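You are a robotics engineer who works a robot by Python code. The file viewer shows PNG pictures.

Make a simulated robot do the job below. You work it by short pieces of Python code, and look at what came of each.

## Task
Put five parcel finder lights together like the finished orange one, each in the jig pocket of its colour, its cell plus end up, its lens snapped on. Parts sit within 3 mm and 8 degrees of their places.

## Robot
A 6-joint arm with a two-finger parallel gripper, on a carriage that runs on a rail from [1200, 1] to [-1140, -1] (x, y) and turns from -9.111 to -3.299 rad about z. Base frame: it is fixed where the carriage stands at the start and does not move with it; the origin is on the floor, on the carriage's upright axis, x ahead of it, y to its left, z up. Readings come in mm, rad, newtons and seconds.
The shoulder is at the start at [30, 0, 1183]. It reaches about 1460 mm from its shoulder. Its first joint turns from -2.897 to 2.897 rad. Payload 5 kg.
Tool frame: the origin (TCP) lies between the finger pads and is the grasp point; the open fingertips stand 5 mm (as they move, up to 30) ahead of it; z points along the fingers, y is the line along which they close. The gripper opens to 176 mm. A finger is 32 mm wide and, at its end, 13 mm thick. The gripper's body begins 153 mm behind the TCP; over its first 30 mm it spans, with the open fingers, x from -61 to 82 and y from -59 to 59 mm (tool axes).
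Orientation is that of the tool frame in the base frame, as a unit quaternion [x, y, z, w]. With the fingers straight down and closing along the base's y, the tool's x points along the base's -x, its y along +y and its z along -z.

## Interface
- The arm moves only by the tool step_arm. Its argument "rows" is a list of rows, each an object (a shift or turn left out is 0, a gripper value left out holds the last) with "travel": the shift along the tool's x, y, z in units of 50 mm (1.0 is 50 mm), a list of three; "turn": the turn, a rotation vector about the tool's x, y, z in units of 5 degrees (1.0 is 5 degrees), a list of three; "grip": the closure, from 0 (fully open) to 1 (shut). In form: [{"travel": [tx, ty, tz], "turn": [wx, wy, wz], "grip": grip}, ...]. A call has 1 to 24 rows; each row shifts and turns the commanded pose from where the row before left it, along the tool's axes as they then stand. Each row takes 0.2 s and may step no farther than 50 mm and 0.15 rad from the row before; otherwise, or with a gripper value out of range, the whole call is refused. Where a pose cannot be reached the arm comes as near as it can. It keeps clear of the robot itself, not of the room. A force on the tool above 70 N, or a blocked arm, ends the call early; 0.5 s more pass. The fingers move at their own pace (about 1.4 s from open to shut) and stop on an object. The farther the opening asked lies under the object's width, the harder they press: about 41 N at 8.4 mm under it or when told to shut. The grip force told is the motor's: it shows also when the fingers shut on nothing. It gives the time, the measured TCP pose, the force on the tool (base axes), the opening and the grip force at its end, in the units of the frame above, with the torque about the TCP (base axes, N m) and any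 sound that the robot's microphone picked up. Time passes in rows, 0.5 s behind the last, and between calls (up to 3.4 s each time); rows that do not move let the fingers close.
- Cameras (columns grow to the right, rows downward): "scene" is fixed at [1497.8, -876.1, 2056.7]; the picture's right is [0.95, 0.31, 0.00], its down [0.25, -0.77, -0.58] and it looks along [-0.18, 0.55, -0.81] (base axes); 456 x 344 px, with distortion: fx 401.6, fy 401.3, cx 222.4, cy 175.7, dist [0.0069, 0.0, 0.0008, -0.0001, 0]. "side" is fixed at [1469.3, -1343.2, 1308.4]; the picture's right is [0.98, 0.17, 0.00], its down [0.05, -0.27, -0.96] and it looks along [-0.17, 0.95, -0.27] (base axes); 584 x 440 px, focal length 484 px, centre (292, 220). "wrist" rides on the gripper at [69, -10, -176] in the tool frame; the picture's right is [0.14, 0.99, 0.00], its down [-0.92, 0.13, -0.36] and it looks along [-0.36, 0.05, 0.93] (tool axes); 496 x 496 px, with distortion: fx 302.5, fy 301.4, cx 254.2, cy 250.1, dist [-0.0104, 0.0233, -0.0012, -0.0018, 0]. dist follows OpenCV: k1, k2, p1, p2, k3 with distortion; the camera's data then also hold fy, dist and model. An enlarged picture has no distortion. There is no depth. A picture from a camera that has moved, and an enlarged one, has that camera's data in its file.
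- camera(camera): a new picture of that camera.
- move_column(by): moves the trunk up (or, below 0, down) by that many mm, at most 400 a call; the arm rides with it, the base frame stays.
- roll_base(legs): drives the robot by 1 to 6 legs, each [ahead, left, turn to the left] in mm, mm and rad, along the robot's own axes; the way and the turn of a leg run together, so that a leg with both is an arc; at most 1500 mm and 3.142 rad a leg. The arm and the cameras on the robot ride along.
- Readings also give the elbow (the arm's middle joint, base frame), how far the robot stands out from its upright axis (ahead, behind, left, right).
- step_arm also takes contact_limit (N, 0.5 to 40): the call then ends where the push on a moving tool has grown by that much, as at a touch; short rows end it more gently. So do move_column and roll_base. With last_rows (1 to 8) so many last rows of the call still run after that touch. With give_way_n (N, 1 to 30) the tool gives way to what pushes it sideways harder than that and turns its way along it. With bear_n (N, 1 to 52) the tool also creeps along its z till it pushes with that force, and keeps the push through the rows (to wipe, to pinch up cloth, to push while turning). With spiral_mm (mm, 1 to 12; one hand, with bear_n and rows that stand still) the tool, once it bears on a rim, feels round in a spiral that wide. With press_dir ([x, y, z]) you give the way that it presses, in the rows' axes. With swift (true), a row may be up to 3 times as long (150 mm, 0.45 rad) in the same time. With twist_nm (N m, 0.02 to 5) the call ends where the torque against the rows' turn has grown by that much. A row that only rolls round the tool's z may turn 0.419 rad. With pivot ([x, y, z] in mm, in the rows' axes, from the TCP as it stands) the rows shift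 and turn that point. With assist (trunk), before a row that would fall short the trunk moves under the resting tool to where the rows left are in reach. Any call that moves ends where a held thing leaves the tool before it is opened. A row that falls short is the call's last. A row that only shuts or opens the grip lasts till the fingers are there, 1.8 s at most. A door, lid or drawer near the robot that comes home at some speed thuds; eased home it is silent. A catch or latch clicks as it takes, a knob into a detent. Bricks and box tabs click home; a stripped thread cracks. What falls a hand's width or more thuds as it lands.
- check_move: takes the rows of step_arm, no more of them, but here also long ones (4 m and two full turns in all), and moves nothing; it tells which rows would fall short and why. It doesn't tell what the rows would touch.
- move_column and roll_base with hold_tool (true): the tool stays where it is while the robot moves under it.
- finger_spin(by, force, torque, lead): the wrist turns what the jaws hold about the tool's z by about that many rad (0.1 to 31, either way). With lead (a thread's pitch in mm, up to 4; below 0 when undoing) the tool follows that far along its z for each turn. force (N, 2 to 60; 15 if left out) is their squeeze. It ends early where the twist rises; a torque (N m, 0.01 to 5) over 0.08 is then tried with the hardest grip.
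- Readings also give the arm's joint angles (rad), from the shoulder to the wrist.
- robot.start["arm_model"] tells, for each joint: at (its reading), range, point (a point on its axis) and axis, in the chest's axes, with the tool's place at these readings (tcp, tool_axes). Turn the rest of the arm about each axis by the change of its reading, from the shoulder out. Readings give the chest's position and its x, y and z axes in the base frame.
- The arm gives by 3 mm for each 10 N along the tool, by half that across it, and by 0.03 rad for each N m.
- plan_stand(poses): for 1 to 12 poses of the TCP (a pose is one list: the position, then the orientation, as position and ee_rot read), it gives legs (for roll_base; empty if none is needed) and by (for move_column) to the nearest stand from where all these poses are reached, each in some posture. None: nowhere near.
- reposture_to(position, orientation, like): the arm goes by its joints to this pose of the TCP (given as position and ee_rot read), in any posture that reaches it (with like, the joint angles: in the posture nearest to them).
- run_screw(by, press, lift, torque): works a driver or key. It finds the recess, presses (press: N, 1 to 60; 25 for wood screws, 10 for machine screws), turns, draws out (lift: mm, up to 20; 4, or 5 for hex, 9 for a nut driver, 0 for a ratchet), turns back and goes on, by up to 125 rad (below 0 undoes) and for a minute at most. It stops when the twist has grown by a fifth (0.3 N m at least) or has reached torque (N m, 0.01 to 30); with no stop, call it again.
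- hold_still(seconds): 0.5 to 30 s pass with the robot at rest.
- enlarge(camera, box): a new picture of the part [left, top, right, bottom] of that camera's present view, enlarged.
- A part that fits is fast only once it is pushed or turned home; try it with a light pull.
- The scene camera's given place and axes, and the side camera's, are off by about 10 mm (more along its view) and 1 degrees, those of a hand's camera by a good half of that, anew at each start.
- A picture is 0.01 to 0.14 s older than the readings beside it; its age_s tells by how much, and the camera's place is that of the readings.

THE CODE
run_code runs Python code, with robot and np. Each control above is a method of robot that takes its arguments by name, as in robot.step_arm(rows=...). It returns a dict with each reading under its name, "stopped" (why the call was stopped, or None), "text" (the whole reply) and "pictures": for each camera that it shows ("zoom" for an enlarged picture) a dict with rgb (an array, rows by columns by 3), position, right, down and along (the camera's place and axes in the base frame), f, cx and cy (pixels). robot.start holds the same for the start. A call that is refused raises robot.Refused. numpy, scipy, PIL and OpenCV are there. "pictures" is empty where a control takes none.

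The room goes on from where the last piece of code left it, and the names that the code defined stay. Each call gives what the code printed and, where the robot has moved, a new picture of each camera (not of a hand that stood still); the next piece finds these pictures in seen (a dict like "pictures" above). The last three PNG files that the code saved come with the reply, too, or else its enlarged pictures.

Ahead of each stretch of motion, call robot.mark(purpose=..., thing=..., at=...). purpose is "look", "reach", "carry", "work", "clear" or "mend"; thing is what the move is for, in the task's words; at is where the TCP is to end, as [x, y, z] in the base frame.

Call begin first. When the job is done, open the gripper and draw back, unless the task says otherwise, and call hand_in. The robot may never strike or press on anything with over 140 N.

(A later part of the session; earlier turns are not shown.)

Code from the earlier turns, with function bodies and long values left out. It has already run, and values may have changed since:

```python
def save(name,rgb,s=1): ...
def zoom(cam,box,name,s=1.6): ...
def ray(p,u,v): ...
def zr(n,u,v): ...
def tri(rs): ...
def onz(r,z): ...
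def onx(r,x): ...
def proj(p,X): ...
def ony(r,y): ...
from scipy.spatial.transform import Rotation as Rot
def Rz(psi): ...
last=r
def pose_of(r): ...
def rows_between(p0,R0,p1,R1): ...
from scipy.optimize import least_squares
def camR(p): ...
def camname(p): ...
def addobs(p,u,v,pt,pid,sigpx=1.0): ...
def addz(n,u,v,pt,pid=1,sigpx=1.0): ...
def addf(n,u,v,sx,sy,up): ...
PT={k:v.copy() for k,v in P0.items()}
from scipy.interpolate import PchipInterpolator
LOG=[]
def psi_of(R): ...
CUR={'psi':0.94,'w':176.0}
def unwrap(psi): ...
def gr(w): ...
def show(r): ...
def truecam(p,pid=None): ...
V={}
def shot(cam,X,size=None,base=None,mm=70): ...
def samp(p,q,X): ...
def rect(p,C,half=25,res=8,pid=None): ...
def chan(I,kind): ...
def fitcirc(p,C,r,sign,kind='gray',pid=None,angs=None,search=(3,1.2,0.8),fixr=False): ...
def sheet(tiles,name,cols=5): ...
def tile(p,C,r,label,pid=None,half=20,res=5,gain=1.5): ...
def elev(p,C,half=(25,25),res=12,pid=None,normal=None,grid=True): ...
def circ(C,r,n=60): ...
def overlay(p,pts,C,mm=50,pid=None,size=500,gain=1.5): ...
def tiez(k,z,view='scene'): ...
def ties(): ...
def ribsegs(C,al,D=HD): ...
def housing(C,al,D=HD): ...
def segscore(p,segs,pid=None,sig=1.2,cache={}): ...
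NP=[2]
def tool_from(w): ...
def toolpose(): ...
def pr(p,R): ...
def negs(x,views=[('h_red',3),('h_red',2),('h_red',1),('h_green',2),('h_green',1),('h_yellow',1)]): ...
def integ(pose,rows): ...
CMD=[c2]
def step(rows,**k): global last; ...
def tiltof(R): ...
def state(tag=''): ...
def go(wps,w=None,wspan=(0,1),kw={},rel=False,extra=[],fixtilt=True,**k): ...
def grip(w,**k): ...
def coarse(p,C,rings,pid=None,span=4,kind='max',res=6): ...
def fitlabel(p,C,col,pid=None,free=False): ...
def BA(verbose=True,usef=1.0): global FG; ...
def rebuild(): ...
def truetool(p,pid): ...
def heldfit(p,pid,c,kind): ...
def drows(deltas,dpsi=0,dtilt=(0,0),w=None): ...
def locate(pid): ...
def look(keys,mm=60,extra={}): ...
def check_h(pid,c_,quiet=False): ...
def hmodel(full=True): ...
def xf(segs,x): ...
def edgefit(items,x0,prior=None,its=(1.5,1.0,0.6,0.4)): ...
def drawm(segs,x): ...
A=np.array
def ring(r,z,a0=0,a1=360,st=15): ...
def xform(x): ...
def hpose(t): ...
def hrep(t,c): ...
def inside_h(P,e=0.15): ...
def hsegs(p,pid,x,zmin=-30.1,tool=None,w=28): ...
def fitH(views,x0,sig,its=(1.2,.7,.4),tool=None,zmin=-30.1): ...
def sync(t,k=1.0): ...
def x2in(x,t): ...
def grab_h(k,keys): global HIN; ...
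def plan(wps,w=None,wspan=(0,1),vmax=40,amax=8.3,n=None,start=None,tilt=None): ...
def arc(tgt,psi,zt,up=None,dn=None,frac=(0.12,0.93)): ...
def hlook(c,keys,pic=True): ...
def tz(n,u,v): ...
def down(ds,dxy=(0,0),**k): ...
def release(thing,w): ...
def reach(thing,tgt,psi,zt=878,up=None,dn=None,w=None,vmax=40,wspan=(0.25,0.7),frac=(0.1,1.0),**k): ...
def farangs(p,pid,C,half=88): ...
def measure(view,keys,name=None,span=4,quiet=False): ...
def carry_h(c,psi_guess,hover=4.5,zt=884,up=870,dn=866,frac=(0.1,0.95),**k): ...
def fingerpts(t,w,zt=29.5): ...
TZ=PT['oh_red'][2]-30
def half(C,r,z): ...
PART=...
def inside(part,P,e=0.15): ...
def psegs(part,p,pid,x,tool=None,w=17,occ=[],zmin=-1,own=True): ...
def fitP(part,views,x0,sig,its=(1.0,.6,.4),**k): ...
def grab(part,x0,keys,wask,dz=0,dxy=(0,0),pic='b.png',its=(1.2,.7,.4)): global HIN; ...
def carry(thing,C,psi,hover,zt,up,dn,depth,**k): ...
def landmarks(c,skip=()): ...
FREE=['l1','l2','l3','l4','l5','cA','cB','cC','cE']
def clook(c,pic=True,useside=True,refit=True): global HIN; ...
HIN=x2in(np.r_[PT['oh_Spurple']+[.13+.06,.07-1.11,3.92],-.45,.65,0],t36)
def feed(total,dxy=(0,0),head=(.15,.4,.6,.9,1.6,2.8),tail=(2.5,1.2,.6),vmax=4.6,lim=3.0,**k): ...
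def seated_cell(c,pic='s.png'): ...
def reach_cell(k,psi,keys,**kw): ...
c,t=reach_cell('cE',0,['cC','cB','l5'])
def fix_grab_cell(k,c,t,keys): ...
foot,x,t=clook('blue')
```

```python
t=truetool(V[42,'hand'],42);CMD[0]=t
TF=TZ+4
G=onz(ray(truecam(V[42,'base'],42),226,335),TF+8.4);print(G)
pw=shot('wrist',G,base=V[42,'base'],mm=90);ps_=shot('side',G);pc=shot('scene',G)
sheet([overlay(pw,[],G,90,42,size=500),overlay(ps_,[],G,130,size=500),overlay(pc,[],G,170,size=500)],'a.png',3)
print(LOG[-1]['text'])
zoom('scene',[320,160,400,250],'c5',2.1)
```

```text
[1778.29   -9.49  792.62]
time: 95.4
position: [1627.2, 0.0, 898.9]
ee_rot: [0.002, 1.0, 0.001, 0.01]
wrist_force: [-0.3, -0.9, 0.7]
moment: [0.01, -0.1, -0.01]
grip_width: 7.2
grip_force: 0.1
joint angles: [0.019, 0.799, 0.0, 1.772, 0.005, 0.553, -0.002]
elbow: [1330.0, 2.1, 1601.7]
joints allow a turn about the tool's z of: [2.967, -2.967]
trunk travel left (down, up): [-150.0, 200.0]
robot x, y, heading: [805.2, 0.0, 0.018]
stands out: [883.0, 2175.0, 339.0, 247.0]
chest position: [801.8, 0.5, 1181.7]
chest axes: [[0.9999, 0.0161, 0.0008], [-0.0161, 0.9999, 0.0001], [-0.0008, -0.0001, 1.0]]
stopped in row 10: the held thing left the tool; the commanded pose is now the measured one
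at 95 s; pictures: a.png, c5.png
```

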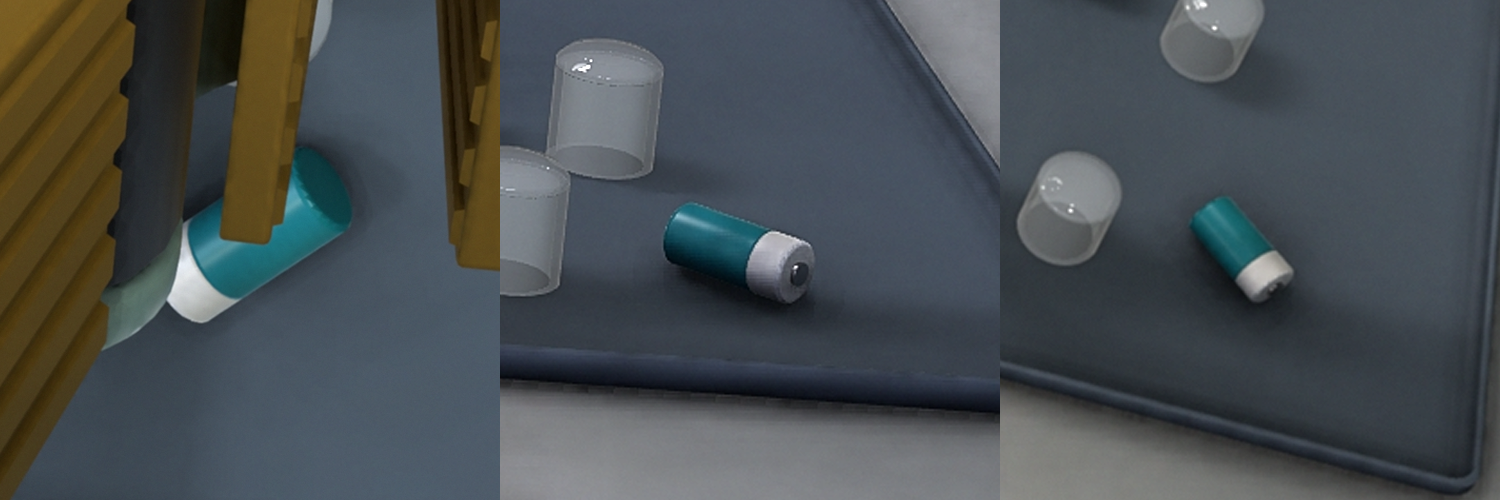

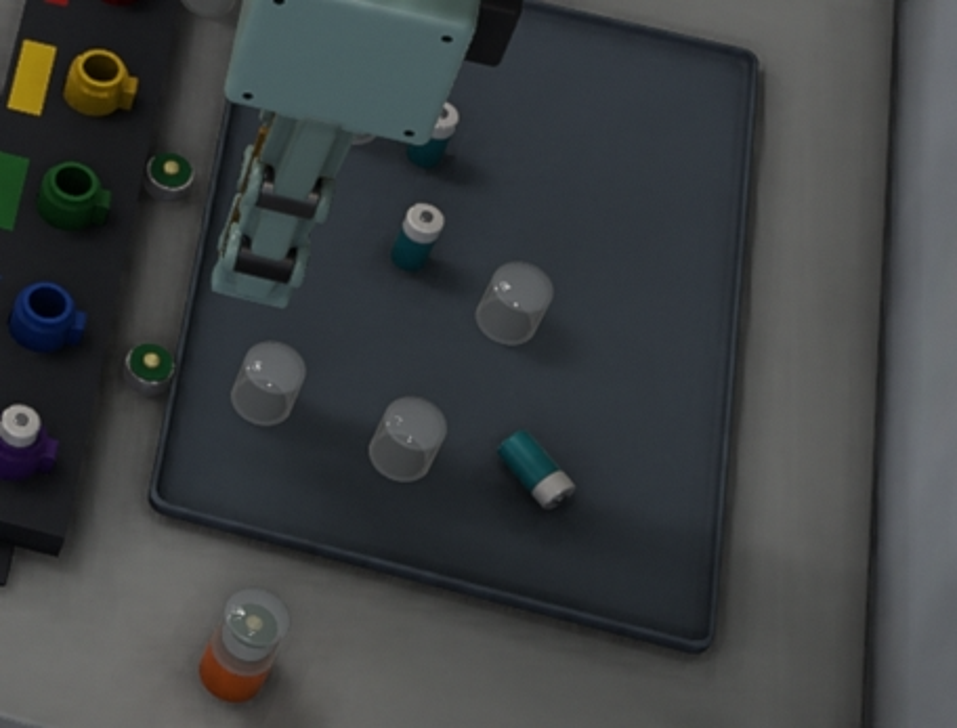

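```python
ps_=shot('side',G);pc=shot('scene',G)
def lying(cx,cy,az):
    R=Rot.from_euler('z',az,degrees=True)*Rot.from_euler('y',89.5,degrees=True)
    return np.r_[A([cx,cy,TF+8.4])-R.apply([0,0,16.25]),R.as_euler('xyz',degrees=True)]
PART['cellL']=dict(solids=PART['cell']['solids'],rings=[(8.45,24.5,'all'),(8.2,0,'all'),(8.2,32.4,'all')],sil=[(8.4,1,24),(8.47,25,32)])
a1=tri([ray(truecam(pc),*(proj(truecam(pc),G)[0]+(A([274,289])-250)*170/500*truecam(pc)['f']/((G-truecam(pc)['position'])@truecam(pc)['along']))),
        ray(truecam(ps_),*(proj(truecam(ps_),G)[0]+(A([299,274])-250)*130/500*truecam(ps_)['f']/((G-truecam(ps_)['position'])@truecam(ps_)['along'])))]);print('nub',a1)
best=None
for az in (-38,-44,-50):
    u=A([np.cos(np.radians(az)),np.sin(np.radians(az))]);c0=a1[0][:2]-u*17.5;x0=lying(*c0,az)
    x,f,items=fitP('cellL',[(ps_,None),(pc,None)],x0,[2,2,.1,.01,.1,8],its=(1.5,1,.6,.4))
    ax=xform(x)[1].apply([0,0,1]);print(az,x[:3]+ax*16.25,np.degrees(np.arctan2(ax[1],ax[0])),f)
    if best is None or f>best[1]: best=(x,f,items)
XL,f,items=best
tl=[overlay(p,drawm(s,XL),G,60,size=450) for p,_,s in items]+[overlay(pw,drawm(psegs('cellL',pw,42,XL),XL),G,60,42,size=450)]
sheet(tl,'a.png',3)
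def lensm(C): return [circ([C[0],C[1],TF],14,40),circ([C[0],C[1],TF+28],14,40)]
sheet([overlay(shot('scene',PT['od%d'%i]),lensm(PT['od%d'%i]),PT['od%d'%i]-[0,0,14],60,size=400) for i in (3,4,5)],'b.png',3)
d=np.abs(V[7,'hand']['rgb'].astype(int)-V[9,'hand']['rgb'].astype(int))
sheet([V[7,'hand']['rgb'],V[9,'hand']['rgb'],np.clip(V[41,'hand']['rgb']*1.3,0,255).astype(np.uint8)],'c.png',3)
```

```text
nub (array([1787.83,  -22.  ,  791.79]), [np.float64(0.15353361837779697), np.float64(0.1535336183779263)])
-38 [1775.35   -9.01  791.62] -44.248185799651424 0.43010752688172044
-44 [1775.39   -9.15  791.66] -43.951278590103215 0.5191256830601093
-50 [1775.36   -8.96  791.55] -44.40038676378023 0.43010752688172044
at 95 s; pictures: a.png, b.png, c.png
```

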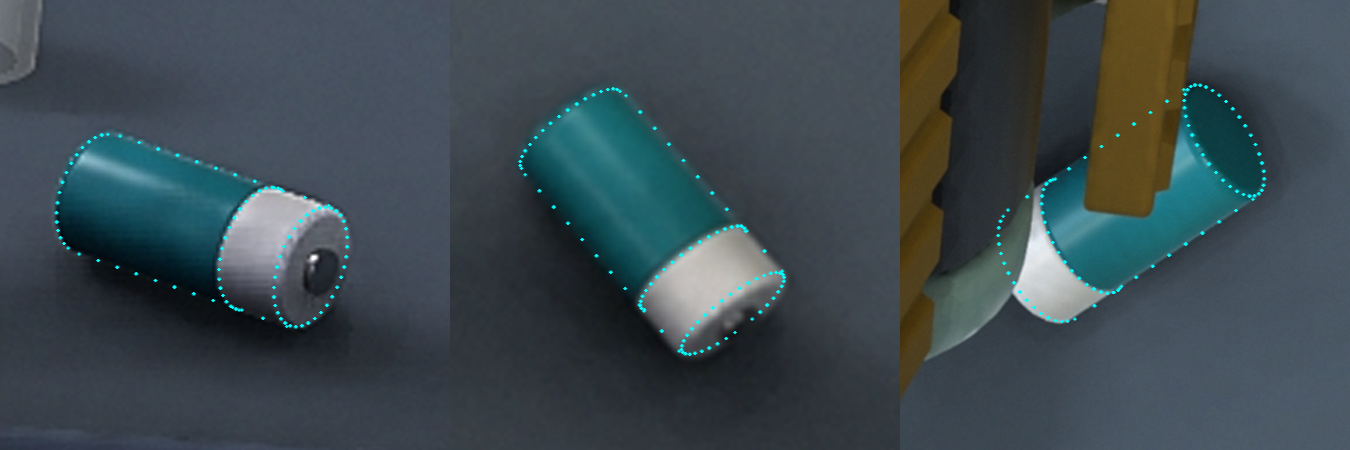

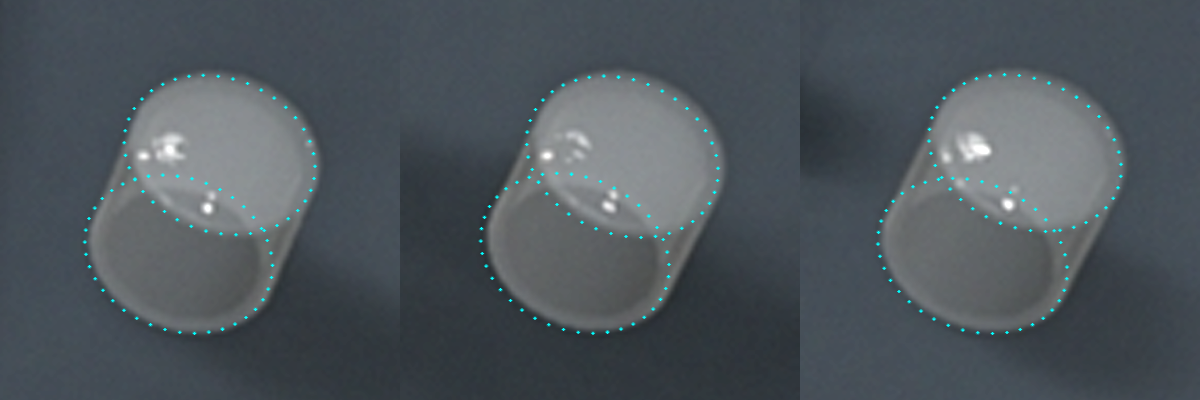

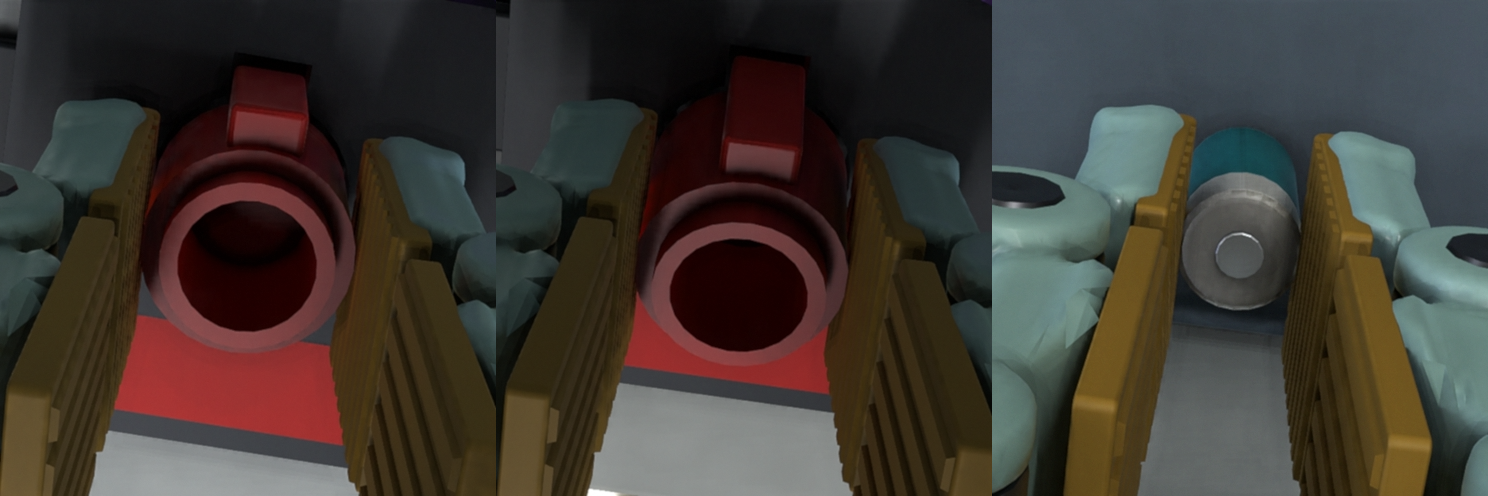

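```python
ax=xform(XL)[1].apply([0,0,1]);AZ=np.degrees(np.arctan2(ax[1],ax[0]));u=A([np.cos(np.radians(AZ)),np.sin(np.radians(AZ)),0])
CC=XL[:3]+ax*16.25;GP=CC+u*(36-16.25);GP[2]=TF+1.0+30.1;print(GP,AZ)
def Rt_(psi,tau): return Rot.from_euler('z',psi,degrees=True)*Rot.from_euler('y',-tau,degrees=True)*Rz(0)
def rowsfor(start,poses):
    p,R=start;rows=[]
    for p1,R1 in poses: rows.append(rows_between(p,R,A(p1,float),R1));p,R=A(p1,float),R1
    return rows
def swing(p0,foot_in_tool,footgoal,n=22,psi0=None,beta=-30):
    p1=footgoal-Rt_(beta,90).apply(foot_in_tool)
    W=A([[*p0,psi0,0],[p0[0]-3,p0[1],p0[2]+50,psi0,3],[1690,-8,915,-40,35],[1570,4,930,-33,75],[p1[0]+2,p1[1],900,beta,89],[*p1,beta,90]])
    cost=lambda D: np.maximum(np.linalg.norm(np.diff(D[:,:3],axis=0),axis=1)/30,np.linalg.norm(np.diff(D[:,3:],axis=0),axis=1)/6)+1e-9
    s=np.r_[0,np.cumsum(cost(W))];f=PchipInterpolator(s,W);tt=np.linspace(0,s[-1],800);c=np.r_[0,np.cumsum(cost(f(tt)))]
    wt=A([.25,.6]+[1]*(n-6)+[.7,.45,.25,.08]);Q=f(np.interp(np.cumsum(wt)/wt.sum()*c[-1],c,tt))
    return [(q[:3],Rt_(q[3],q[4])) for q in Q],Q
poses,Q=swing(GP,A([36,0,23.2]),PT['oh_Sblue']+[0,0,7],psi0=AZ);print(Q.round(0))
chk=[(GP,Rz(AZ))]+poses+[(poses[-1][0]-[0,0,27],poses[-1][1])]
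print(robot.check_move(rows=rowsfor(CMD[0],chk))['text'])
```

```text
[1789.61  -22.85  815.32] -43.951278590103215
[[1790.  -23.  823.  -44.    0.]
 [1789.  -23.  840.  -44.    1.]
 [1786.  -23.  868.  -44.    4.]
 [1771.  -21.  886.  -43.    9.]
 [1754.  -18.  896.  -43.   15.]
 [1735.  -15.  903.  -42.   21.]
 [1717.  -12.  909.  -41.   26.]
 [1699.   -9.  913.  -40.   32.]
 [1681.   -7.  917.  -40.   38.]
 [1664.   -5.  920.  -39.   44.]
 [1647.   -3.  923.  -38.   49.]
 [1630.   -1.  926.  -37.   55.]
 [1613.    0.  928.  -36.   61.]
 [1596.    2.  929.  -35.   66.]
 [1579.    3.  930.  -34.   72.]
 [1562.    5.  929.  -32.   78.]
 [1545.    6.  921.  -31.   83.]
 [1528.    7.  904.  -30.   89.]
 [1526.    7.  884.  -30.   90.]
 [1526.    7.  871.  -30.   90.]
 [1525.    7.  863.  -30.   90.]
 [1525.    7.  861.  -30.   90.]]
would fall short: row 13, 14, 15, 16, 17, 18, 19, 20, 21, 22, 23, 24 (row 13: joint 6 at its end (1 is at the shoulder); short by 5.0 mm and 0.035 rad; another posture of the arm reaches the last pose; with assist the robot looks for a place from which the rows are in reach)
at 95 s; pictures: scene, wrist, side
```

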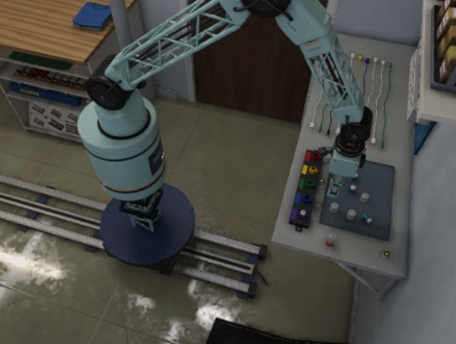

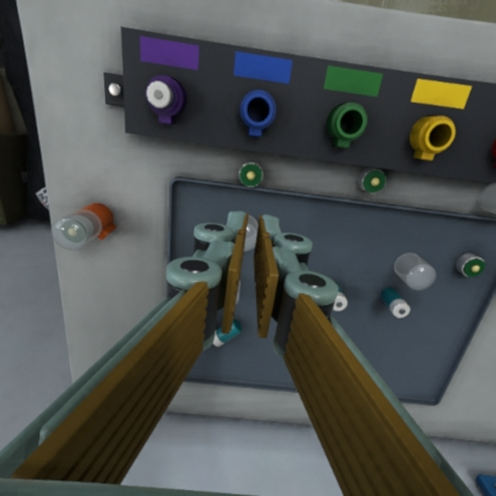

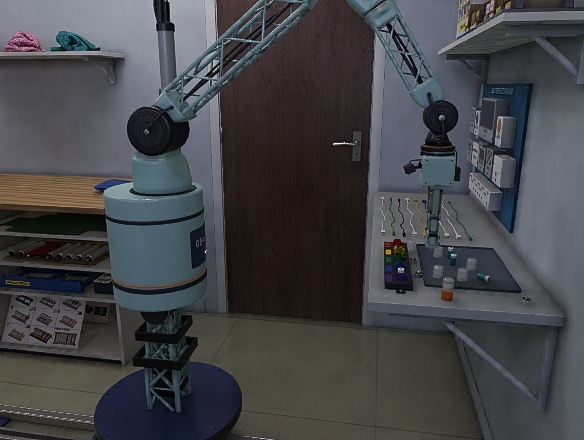

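```python
AM=robot.start['arm_model']
def fk(q,chest=None):
    Ts=[];R=np.eye(3);p=np.zeros(3)
    for i in range(7):
        if i!=2:
            a=A(AM['axis'][i]);a=a/np.linalg.norm(a);c=A(AM['point'][i]);Ri=Rot.from_rotvec(a*(q[i]-AM['at'][i])).as_matrix()
            p=p+R@(c-Ri@c);R=R@Ri
        Ts.append(R@A(AM['point'][i])+p)
    C=A(last['chest axes']).T;o=A(last['chest position'])
    return o+C@(R@A(AM['tcp'])+p),Rot.from_matrix(C@R@A(AM['tool_axes']).T),[o+C@x for x in Ts]
def ik(p,R,q0):
    idx=[0,1,3,4,5,6]
    def f(x):
        q=np.zeros(7);q[idx]=x;a,b,_=fk(q);return np.r_[a-p,300*(b*R.inv()).as_rotvec()]
    s=least_squares(f,A(q0)[idx]);q=np.zeros(7);q[idx]=s.x;return q
def swing(p0,foot_in_tool,footgoal,psi0,beta,n=24):
    p1=footgoal-Rt_(beta,90).apply(foot_in_tool)
    W=A([[*p0,psi0,0],[p0[0]-3,p0[1],p0[2]+45,psi0+8,0],[1710,-22,895,beta-8,8],[1640,-20,915,beta+6,38],[1560,-19,926,beta+2,76],[p1[0]+1,p1[1],895,beta,89],[*p1,beta,90]])
    cost=lambda D: np.maximum(np.linalg.norm(np.diff(D[:,:3],axis=0),axis=1)/30,np.linalg.norm(np.diff(D[:,3:],axis=0),axis=1)/6)+1e-9
    s=np.r_[0,np.cumsum(cost(W))];f=PchipInterpolator(s,W);tt=np.linspace(0,s[-1],800);c=np.r_[0,np.cumsum(cost(f(tt)))]
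    wt=A([.25,.6]+[1]*(n-6)+[.7,.45,.25,.08]);Q=f(np.interp(np.cumsum(wt)/wt.sum()*c[-1],c,tt))
    return [(q[:3],Rt_(q[3],q[4])) for q in Q],Q
poses,Q=swing(GP,A([36,0,23.2]),PT['oh_Sblue']+[0,0,7],AZ,30,n=30)
q=ik(GP,Rz(AZ),last['joint angles'])
for (p,R),qq in zip(poses+[(poses[-1][0]-[0,0,27],poses[-1][1])],list(Q)+[Q[-1]]):
    q=ik(p,R,q);J=fk(q)[2];print(qq.round(0),q[[0,1,3,4,5,6]].round(2),'wrist',J[5].round(0),'elbow',J[3].round(0))
```

```text
[1789.  -23.  823.  -43.    0.] [ 0.04  1.07  1.28 -0.    0.79  0.72] wrist [1789.  -23. 1156.] elbow [1423.  -14. 1454.]
[1788.  -23.  841.  -40.    0.] [ 0.04  1.05  1.28 -0.    0.81  0.68] wrist [1789.  -23. 1174.] elbow [1417.  -14. 1467.]
[1786.  -23.  862.  -34.    0.] [ 0.04  1.02  1.29 -0.    0.83  0.58] wrist [1786.  -23. 1195.] elbow [1410.  -13. 1481.]
[1782.  -23.  869.  -28.    0.] [ 0.04  1.01  1.31 -0.    0.82  0.47] wrist [1781.  -22. 1202.] elbow [1406.  -13. 1489.]
[1777.  -23.  874.  -22.    0.] [ 0.04  1.    1.33 -0.    0.81  0.37] wrist [1774.  -22. 1207.] elbow [1401.  -13. 1497.]
[1771.  -23.  878.  -16.    1.] [ 0.04  0.98  1.36 -0.01  0.79  0.26] wrist [1766.  -21. 1211.] elbow [1396.  -13. 1506.]
[1764.  -23.  881.  -10.    1.] [ 0.04  0.97  1.39 -0.01  0.76  0.15] wrist [1755.  -21. 1214.] elbow [1391.  -12. 1515.]
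[1756.  -23.  883.   -4.    2.] [ 0.04  0.95  1.43 -0.    0.73  0.04] wrist [1744.  -22. 1216.] elbow [1386.  -13. 1524.]
[1748.  -23.  885.    2.    3.] [ 0.04  0.93  1.47  0.01  0.69 -0.07] wrist [1730.  -23. 1218.] elbow [1379.  -14. 1534.]
[1739.  -22.  887.    8.    4.] [ 0.05  0.91  1.51  0.02  0.65 -0.19] wrist [1715.  -26. 1219.] elbow [1372.  -15. 1545.]
[1728.  -22.  890.   14.    5.] [ 0.05  0.89  1.57  0.05  0.6  -0.32] wrist [1697.  -30. 1221.] elbow [1364.  -18. 1556.]
[1715.  -22.  893.   20.    7.] [ 0.06  0.86  1.62  0.09  0.54 -0.47] wrist [1676.  -36. 1224.] elbow [1354.  -22. 1570.]
[1700.  -22.  898.   25.   10.] [ 0.08  0.83  1.7   0.2   0.45 -0.67] wrist [1645.  -48. 1226.] elbow [1341.  -29. 1587.]
[1687.  -21.  903.   29.   15.] [ 0.1   0.8   1.79  0.44  0.35 -0.98] wrist [1610.  -64. 1224.] elbow [1328.  -41. 1602.]
[1675.  -21.  906.   32.   21.] [ 0.13  0.78  1.88  0.86  0.29 -1.47] wrist [1575.  -83. 1218.] elbow [1317.  -54. 1613.]
[1664.  -21.  910.   34.   27.] [ 0.16  0.77  1.95  1.36  0.31 -2.04] wrist [1540. -104. 1207.] elbow [1310.  -70. 1619.]
[1652.  -20.  913.   35.   32.] [ 0.2   0.76  2.03  1.73  0.4  -2.46] wrist [1506. -124. 1193.] elbow [1306.  -87. 1620.]
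[1639.  -20.  915.   36.   39.] [ 0.24  0.77  2.1   1.95  0.53 -2.73] wrist [1471. -142. 1176.] elbow [1305. -105. 1617.]
[1626.  -20.  918.   36.   45.] [ 0.27  0.79  2.17  2.09  0.67 -2.91] wrist [1436. -157. 1154.] elbow [1308. -123. 1608.]
[1613.  -20.  920.   35.   51.] [ 0.31  0.82  2.23  2.17  0.83 -3.04] wrist [1402. -169. 1131.] elbow [1315. -143. 1594.]
[1601.  -20.  922.   35.   57.] [ 0.34  0.86  2.28  2.21  0.99 -3.13] wrist [1371. -178. 1104.] elbow [1325. -163. 1574.]
[1589.  -19.  924.   34.   63.] [ 0.36  0.91  2.32  2.24  1.15 -3.22] wrist [1342. -184. 1075.] elbow [1338. -183. 1548.]
[1576.  -19.  925.   33.   69.] [ 0.39  0.96  2.36  2.24  1.31 -3.29] wrist [1315. -188. 1044.] elbow [1352. -203. 1515.]
[1562.  -19.  926.   32.   75.] [ 0.41  1.03  2.39  2.23  1.48 -3.37] wrist [1289. -190. 1011.] elbow [1368. -223. 1476.]
[1547.  -18.  921.   31.   81.] [ 0.43  1.12  2.4   2.2   1.64 -3.45] wrist [1265. -189.  972.] elbow [1385. -241. 1426.]
[1530.  -17.  906.   30.   87.] [ 0.44  1.22  2.39  2.16  1.8  -3.53] wrist [1243. -184.  922.] elbow [1403. -256. 1361.]
[1526.  -16.  885.   30.   90.] [ 0.44  1.29  2.37  2.13  1.85 -3.57] wrist [1238. -183.  888.] elbow [1411. -262. 1320.]
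[1526.  -16.  871.   30.   90.] [ 0.44  1.32  2.35  2.13  1.86 -3.58] wrist [1237. -183.  872.] elbow [1415. -264. 1302.]
[1525.  -16.  864.   30.   90.] [ 0.44  1.33  2.34  2.13  1.87 -3.58] wrist [1237. -183.  864.] elbow [1416. -264. 1293.]
[1525.  -16.  861.   30.   90.] [ 0.44  1.33  2.33  2.13  1.87 -3.58] wrist [1237. -183.  861.] elbow [1416. -264. 1291.]
[1525.  -16.  861.   30.   90.] [ 0.44  1.38  2.3   2.12  1.87 -3.59] wrist [1237. -183.  834.] elbow [1420. -266. 1262.]
at 95 s; pictures: none, as the robot has not moved
```

```python
def Rt_(beta,tau): return Rot.from_euler('z',beta,degrees=True)*Rot.from_euler('y',-tau,degrees=True)*Rz(180)
def swing(p0,foot_in_tool,footgoal,b0,beta,n=24):
    p1=footgoal-Rt_(beta,90).apply(foot_in_tool)
    W=A([[*p0,b0,0],[p0[0]-3,p0[1],p0[2]+48,b0,2],[1700,-10,900,b0,30],[1580,3,912,beta-5,72],[p1[0]+2,p1[1],890,beta,89],[*p1,beta,90]])
    cost=lambda D: np.maximum(np.linalg.norm(np.diff(D[:,:3],axis=0),axis=1)/30,np.linalg.norm(np.diff(D[:,3:],axis=0),axis=1)/6)+1e-9
    s=np.r_[0,np.cumsum(cost(W))];f=PchipInterpolator(s,W);tt=np.linspace(0,s[-1],800);c=np.r_[0,np.cumsum(cost(f(tt)))]
    wt=A([.25,.6]+[1]*(n-6)+[.7,.45,.25,.08]);Q=f(np.interp(np.cumsum(wt)/wt.sum()*c[-1],c,tt))
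    return [(q[:3],Rt_(q[3],q[4])) for q in Q],Q
poses,Q=swing(GP,A([-36,0,23.2]),PT['oh_Sblue']+[0,0,7],AZ,-30,n=24)
q0=A(last['joint angles']);q0[6]=-2.3
q=ik(GP,Rt_(AZ,0),q0)
box=A([[sx,sy,sz] for sx in (-61,85) for sy in (-59,59) for sz in (-153,-235)])
for (p,R),qq in zip(poses+[(poses[-1][0]-[0,0,27],poses[-1][1])],list(Q)+[Q[-1]]):
    q=ik(p,R,q);J=fk(q)[2];B=p+R.apply(box);ov=B[B[:,0]>1450]
    print(qq.round(0),q[[0,1,3,4,5,6]].round(2),'wrist',J[5].round(0),'body low over table',ov[:,2].min().round(0) if len(ov) else None,'foot',(p+R.apply([-36,0,23.2])).round(0))
mid=[((CMD[0][0]+GP)/2,Rz(68)),(GP,Rt_(AZ,0))]
print(robot.check_move(rows=rowsfor(CMD[0],mid+poses[::2]+[poses[-1],(poses[-1][0]-[0,0,27],poses[-1][1])]))['text'])
```

```text
[1790.  -23.  822.  -44.    0.] [ 0.04  1.07  1.28 -0.    0.79 -2.4 ] wrist [1789.  -23. 1155.] body low over table 975.0 foot [1764.    2.  799.]
[1789.  -23.  837.  -44.    0.] [ 0.04  1.05  1.29 -0.01  0.8  -2.39] wrist [1787.  -21. 1170.] body low over table 990.0 foot [1763.    2.  814.]
[1787.  -23.  863.  -44.    2.] [ 0.03  1.01  1.32 -0.03  0.79 -2.37] wrist [1779.  -15. 1196.] body low over table 1014.0 foot [1761.    2.  838.]
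[1773.  -21.  879.  -44.    7.] [ 0.01  0.96  1.43 -0.13  0.68 -2.27] wrist [1745.    7. 1209.] body low over table 1023.0 foot [1749.    2.  851.]
[1757.  -19.  886.  -44.   12.] [-0.02  0.91  1.54 -0.28  0.56 -2.11] wrist [1707.   30. 1212.] body low over table 1023.0 foot [1735.    3.  856.]
[1740.  -16.  891.  -44.   17.] [-0.04  0.87  1.64 -0.5   0.47 -1.88] wrist [1670.   52. 1210.] body low over table 1020.0 foot [1721.    3.  859.]
[1724.  -13.  895.  -44.   22.] [-0.08  0.85  1.73 -0.8   0.41 -1.57] wrist [1633.   74. 1204.] body low over table 1014.0 foot [1706.    4.  860.]
[1708.  -11.  899.  -44.   27.] [-0.11  0.83  1.82 -1.14  0.4  -1.2 ] wrist [1597.   96. 1194.] body low over table 1006.0 foot [1692.    4.  861.]
[1692.   -9.  901.  -44.   33.] [-0.14  0.82  1.9  -1.46  0.45 -0.86] wrist [1563.  115. 1182.] body low over table 997.0 foot [1680.    3.  862.]
[1678.   -7.  904.  -43.   38.] [-0.17  0.82  1.97 -1.69  0.52 -0.6 ] wrist [1530.  133. 1167.] body low over table 987.0 foot [1667.    3.  863.]
[1663.   -5.  906.  -43.   43.] [-0.2   0.83  2.04 -1.87  0.62 -0.4 ] wrist [1497.  148. 1150.] body low over table 977.0 foot [1655.    2.  864.]
[1649.   -4.  908.  -42.   48.] [-0.23  0.84  2.1  -1.99  0.73 -0.25] wrist [1464.  160. 1131.] body low over table 965.0 foot [1644.    1.  865.]
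[1635.   -2.  909.  -40.   53.] [-0.26  0.86  2.16 -2.08  0.86 -0.14] wrist [1433.  169. 1110.] body low over table 953.0 foot [1632.   -0.  866.]
[1621.   -1.  910.  -39.   58.] [-0.28  0.89  2.21 -2.14  0.99 -0.04] wrist [1402.  176. 1088.] body low over table 940.0 foot [1621.   -1.  868.]
[1607.    1.  911.  -38.   63.] [-0.31  0.93  2.26 -2.18  1.12  0.04] wrist [1373.  181. 1064.] body low over table 927.0 foot [1610.   -2.  869.]
[1593.    2.  912.  -36.   68.] [-0.33  0.97  2.3  -2.21  1.26  0.12] wrist [1344.  184. 1038.] body low over table 914.0 foot [1599.   -3.  870.]
[1578.    3.  912.  -35.   73.] [-0.35  1.03  2.34 -2.22  1.4   0.19] wrist [1317.  185. 1011.] body low over table 899.0 foot [1588.   -3.  871.]
[1563.    4.  910.  -33.   78.] [-0.36  1.09  2.37 -2.21  1.54  0.26] wrist [1291.  183.  982.] body low over table 883.0 foot [1575.   -4.  870.]
[1547.    6.  905.  -32.   82.] [-0.37  1.16  2.38 -2.2   1.68  0.33] wrist [1267.  180.  949.] body low over table 1010.0 foot [1563.   -4.  867.]
[1532.    7.  897.  -30.   87.] [-0.38  1.24  2.39 -2.17  1.81  0.4 ] wrist [1245.  175.  912.] body low over table None foot [1551.   -4.  860.]
[1526.    7.  881.  -30.   90.] [-0.39  1.3   2.37 -2.15  1.87  0.43] wrist [1238.  173.  884.] body low over table None foot [1546.   -5.  845.]
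[1526.    7.  870.  -30.   90.] [-0.39  1.32  2.35 -2.15  1.88  0.44] wrist [1237.  173.  870.] body low over table None foot [1546.   -5.  834.]
[1525.    7.  863.  -30.   90.] [-0.39  1.33  2.34 -2.15  1.88  0.44] wrist [1237.  173.  863.] body low over table None foot [1546.   -5.  827.]
[1525.    7.  861.  -30.   90.] [-0.39  1.34  2.34 -2.14  1.88  0.44] wrist [1237.  173.  861.] body low over table None foot [1546.   -5.  825.]
[1525.    7.  861.  -30.   90.] [-0.39  1.38  2.31 -2.14  1.89  0.45] wrist [1237.  173.  834.] body low over table None foot [1546.   -5.  798.]
every row is in reach
at 95 s; pictures: scene, wrist, side
```

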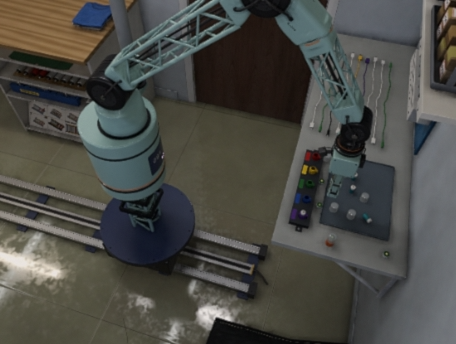

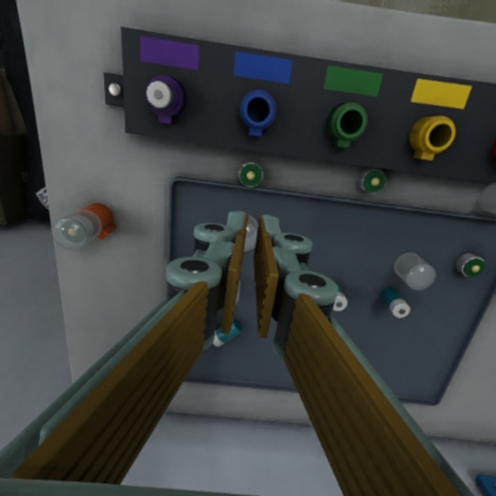

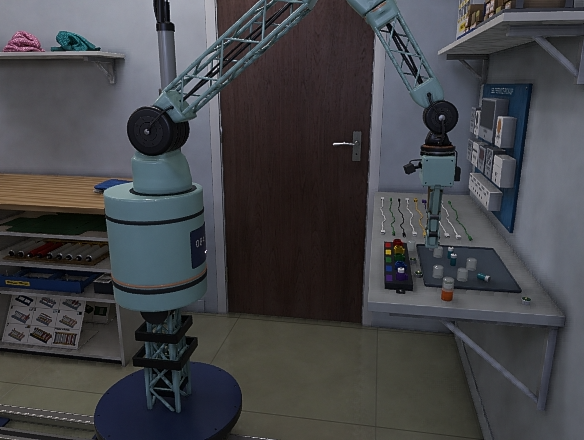

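```python
robot.mark(purpose='mend',thing='fallen cell',at=[float(v) for v in GP])
CUR['psi']=0
r=go([[1730,-12,888,85],[GP[0]-2,GP[1],856,130],[GP[0],GP[1],837,AZ+180]],w=30,wspan=(0,0.6))
pid=look(['l5','cC','cB','l4']);ph=V[pid,'hand'];t=truetool(ph,pid);pr(*t)
pl=shot('wrist',CC,base=V[pid,'base'],mm=75)
x,f,items=fitP('cellL',[(pl,pid)],XL,[1,1,.05,.01,.1,2],tool=t,w=30,its=(1.2,.7,.4));ax=xform(x)[1].apply([0,0,1])
print(x[:3]+ax*16.25-CC,np.degrees(np.arctan2(ax[1],ax[0])),f,'top in tool',t[1].inv().apply(x[:3]+ax*32.5-t[0]),'axis in tool',t[1].inv().apply(ax))
sheet([overlay(pl,drawm(items[0][2],x),CC,70,pid,size=700,gain=1.8)],'a.png',1)
```

```text
t 99.9 pos [1790.9, -22.5, 838.7] psi 135.95 F [0.5, 0.6, -0.4] M [-0.04, -0.03, -0.01] w 29.5 gf 0.1 stop None j [0.044, 1.056, 0.0, 1.279, 0.007, 0.808, -2.403]
    ["joints allow a turn about the tool's z of: [5.411, -0.524]"]
   rest [1789.21  -22.43  837.61] psi 135.86 tilt [ 5.13 -1.77] | minus cmd [-0.4   0.43  0.61] [ 5.13 -1.76 -3.25]
   err [-0.4   0.43  0.61] -0.19 21 rows
  located 43 n 2 rot [ 0.14 -0.07  0.76] shift [ 0.37 -0.19  0.84] max res 0.00 []
  tool [1789.56  -22.63  838.46] psi 135.91 tilt mrad [ 5.26 -1.84]
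[ 1.29 -1.44  4.71] -44.20994490833838 0.8478260869565217 top in tool [-1.31  0.55 41.22] axis in tool [ 1.    0.   -0.06]
at 100 s; pictures: scene, wrist, side, a.png
```

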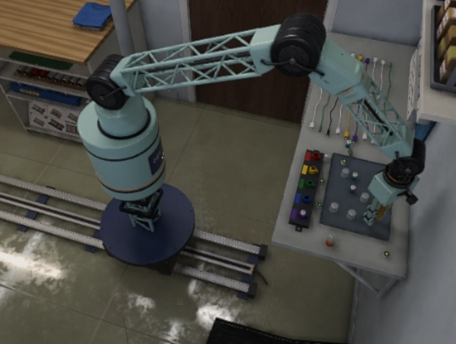

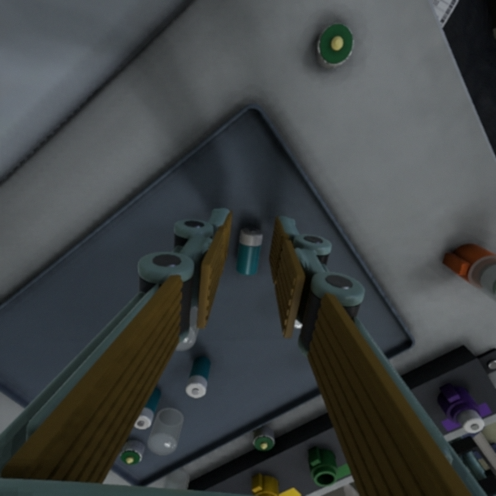

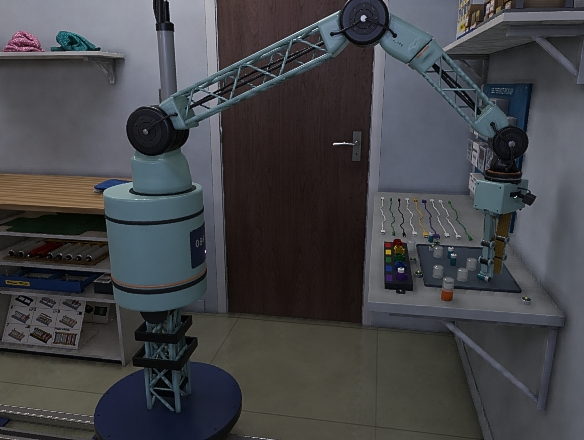

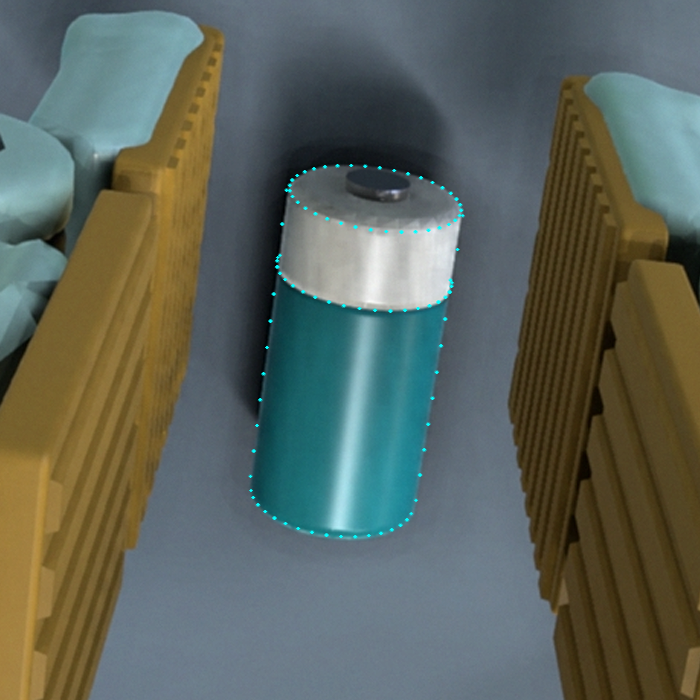

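```python
sync(t,0.5)
d=t[1].apply([0,0.3,0])
r=step(drows([[d[0],d[1],-2.5],[0,0,-4.6],[0,0,-4.8],[0,0,-4.8],[0,0,-3.4],[0,0,-1.8],[0,0,-0.8],[0,0,-0.4]]),contact_limit=3)
pid=look(['l5','cC','cB','l4']);t=truetool(V[pid,'hand'],pid);pr(*t)
sf=shot('side',t[0]-[0,0,22]);pl=shot('wrist',CC,base=V[pid,'base'],mm=75)
sheet([overlay(sf,fingerpts(t,29.5,29.9),t[0]-[0,0,22],90,size=600),overlay(pl,drawm(psegs('cellL',pl,pid,XL),XL),CC,70,pid,size=600,gain=1.8)],'a.png',2)
```

```text
t 101.7 pos [1790.2, -23.9, 815.0] psi 135.84 F [0.6, 0.3, 0.5] M [0.02, 0.02, -0.01] w 29.5 gf 0.1 stop None j [0.044, 1.08, 0.0, 1.278, 0.007, 0.784, -2.402]
    ["joints allow a turn about the tool's z of: [5.411, -0.524]"]
  located 44 n 2 rot [ 0.55  0.34 -0.07] shift [-0.18  0.51  0.77] max res 0.00 []
  tool [1790.    -22.69  815.29] psi 135.81 tilt mrad [ 5.54 -1.94]
at 102 s; pictures: scene, wrist, side, a.png
```

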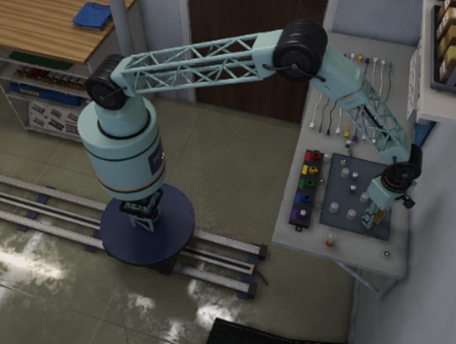

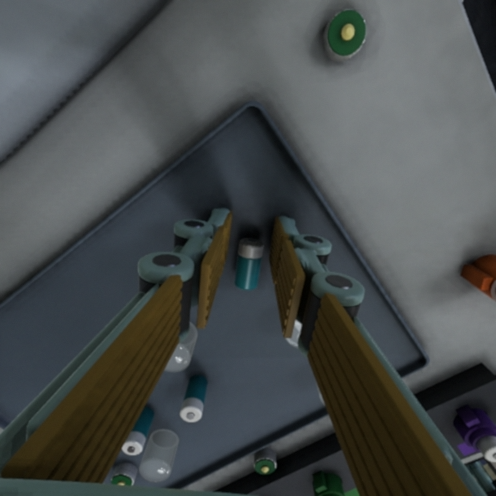

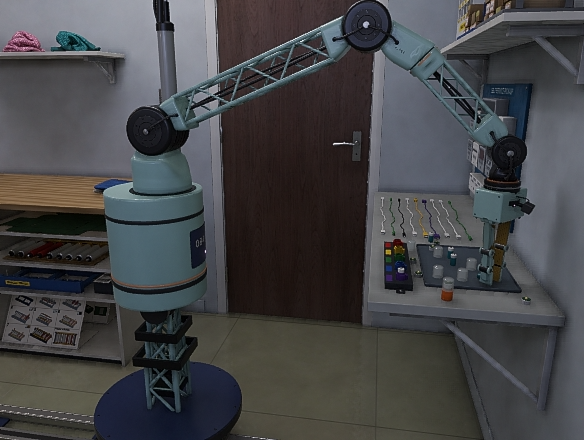

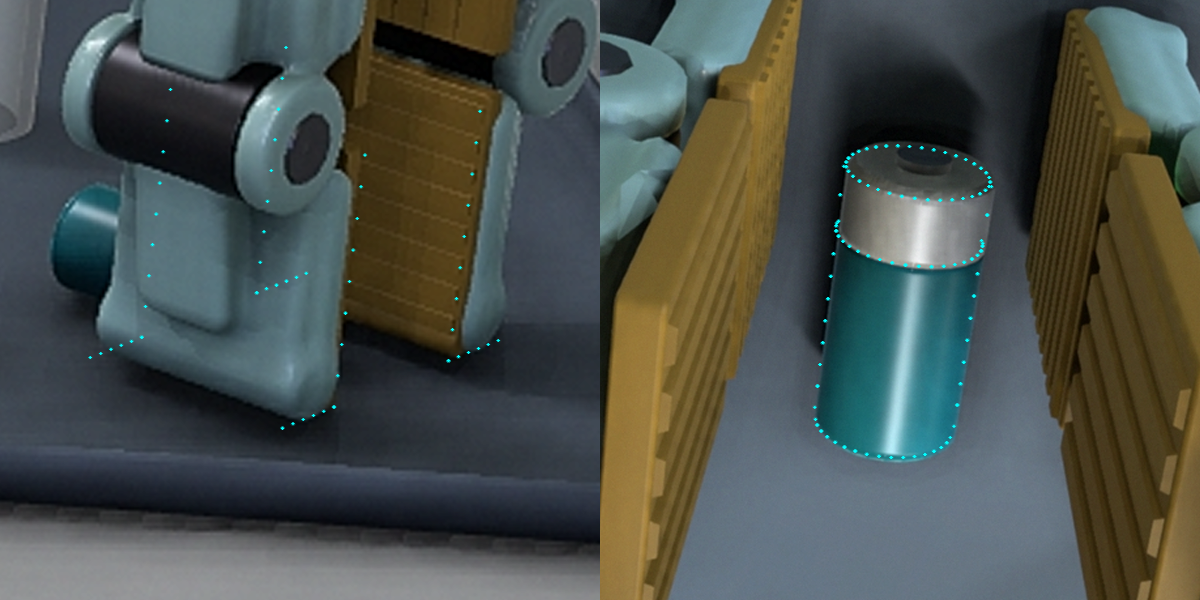

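```python
rows=drows([[0,0,-0.6]]*6)+drows([[0,0,0.6]])
r=step(rows,contact_limit=2,last_rows=1)
pid=look(['l5','cC','cB','l4']);t=truetool(V[pid,'hand'],pid);pr(*t);CMD[0]=t
r=grip(11.5)
pid=look(['l5','cC','cB','l4']);t=truetool(V[pid,'hand'],pid);pr(*t)
sf=shot('side',t[0]-[0,0,22]);pl=shot('wrist',CC,base=V[pid,'base'],mm=75)
sheet([overlay(sf,fingerpts(t,17,30.1),t[0]-[0,0,22],90,size=600),overlay(pl,drawm(psegs('cellL',pl,pid,XL),XL),CC,70,pid,size=600,gain=1.8)],'a.png',2)
```

```text
t 103.7 pos [1789.3, -24.1, 813.4] psi 135.84 F [0.2, 0.4, 0.5] M [-0.02, 0.04, 0.02] w 29.5 gf 0.0 stop None j [0.044, 1.08, 0.0, 1.279, 0.007, 0.78, -2.402]
    ["joints allow a turn about the tool's z of: [5.411, -0.524]", 'a touch in row 6; it went on from row 7']
  located 45 n 3 rot [ 0.05 -0.27 -1.39] shift [ 0.6   0.   -0.22] max res 0.02 []
  tool [1789.19  -22.79  813.42] psi 135.81 tilt mrad [ 4.49 -2.61]
t 104.6 pos [1789.3, -24.1, 813.4] psi 135.84 F [0.2, 0.4, 0.0] M [-0.06, -0.02, 0.0] w 16.8 gf 19.6 stop None j [0.044, 1.08, 0.0, 1.279, 0.007, 0.78, -2.402]
    ['mean force: [-0.2, -0.28, 0.37]', "joints allow a turn about the tool's z of: [5.411, -0.524]"]
  located 46 n 2 rot [-0.3  -0.39 -1.41] shift [ 0.59  0.02 -0.3 ] max res 0.01 []
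  tool [1789.24  -22.84  813.21] psi 135.80 tilt mrad [ 4.05 -2.87]
at 105 s; pictures: scene, wrist, side, a.png
```

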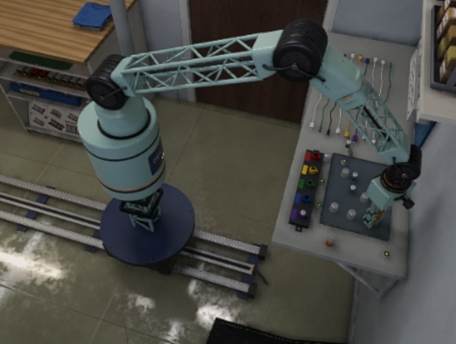

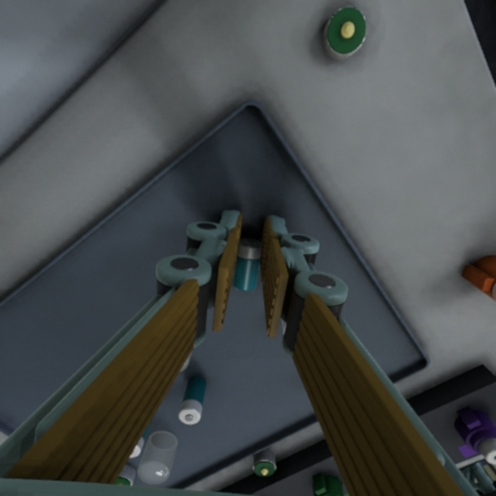

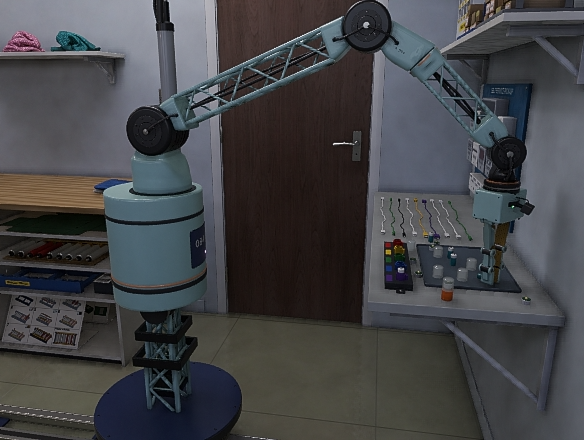

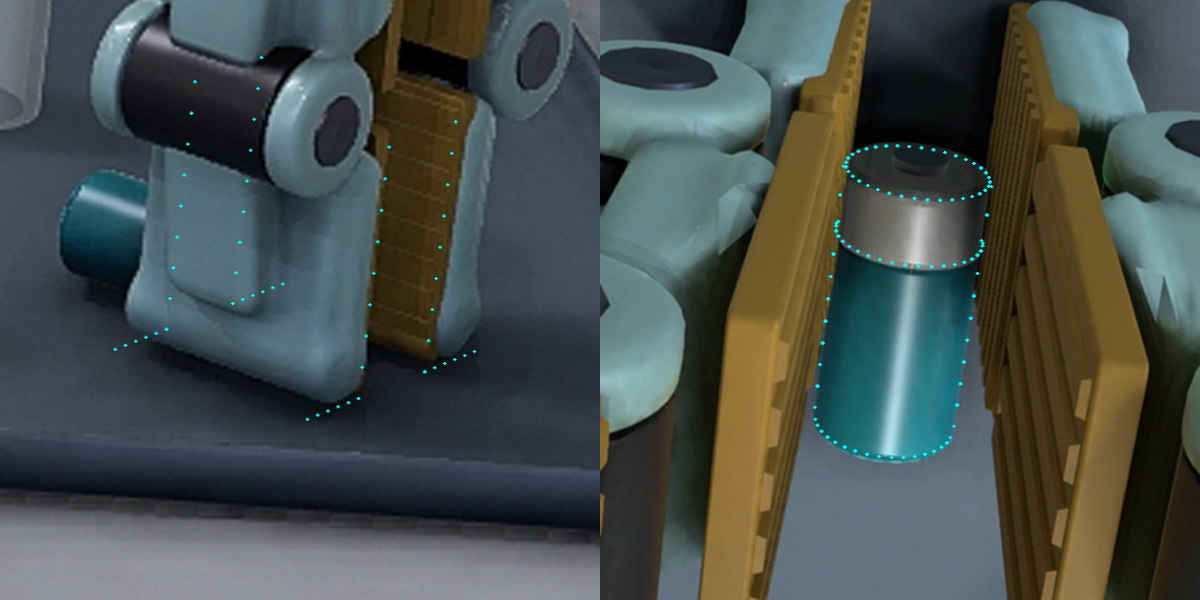

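```python
sync(t,1.0)
HIN=x2in(XL,t);HIN=(A([HIN[0][0]-0.4,-0.08,HIN[0][2]]),HIN[1]);print(HIN[0],HIN[1].apply([0,0,1]))
poses,Q=swing(CMD[0][0],HIN[0],PT['oh_Sblue']+[0,0,8],psi_of(CMD[0][1])-180,-30,n=24)
robot.mark(purpose='mend',thing='fallen cell into the blue housing',at=[float(v) for v in poses[-1][0]-[0,0,26]])
r=step(rowsfor(CMD[0],poses));p_,R_=toolpose();print(p_-CMD[0][0],1000*(R_*CMD[0][1].inv()).as_rotvec())
C=PT['oh_Sblue'];NP[0]+=1;pid=NP[0];b=robot.camera(camera='wrist')['pictures']['wrist'];V[pid,'base']=b
ph=shot('wrist',C+[0,0,16],base=b,mm=80);sd=shot('side',C+[0,0,12]);sc=shot('scene',C+[0,0,12])
t=truetool(b,pid);x0=hpose(t);print(x0[:3]-C)
sheet([overlay(p,[circ(C,8.8,30),circ(x0[:3],8.4,30)],C+[0,0,14],70,size=500,gain=1.6) for p in (ph,sd,sc)],'a.png',3)
```

```text
[-36.1   -0.08  21.72] [ 1.   -0.   -0.01]
t 110.0 pos [1528.1, 4.8, 860.8] psi 150.18 F [-0.4, -0.7, -0.2] M [-0.01, 0.0, -0.05] w 16.8 gf 19.9 stop None j [-0.379, 1.339, 0.0, 2.34, -2.155, 1.887, 0.438]
    ["joints allow a turn about the tool's z of: [2.443, -3.316]"]
[ 0.9  -0.61 -2.6 ] [-1.19  2.2   3.48]
[ 0.86 -0.59  5.37]
at 110 s; pictures: scene, wrist, side, a.png
```

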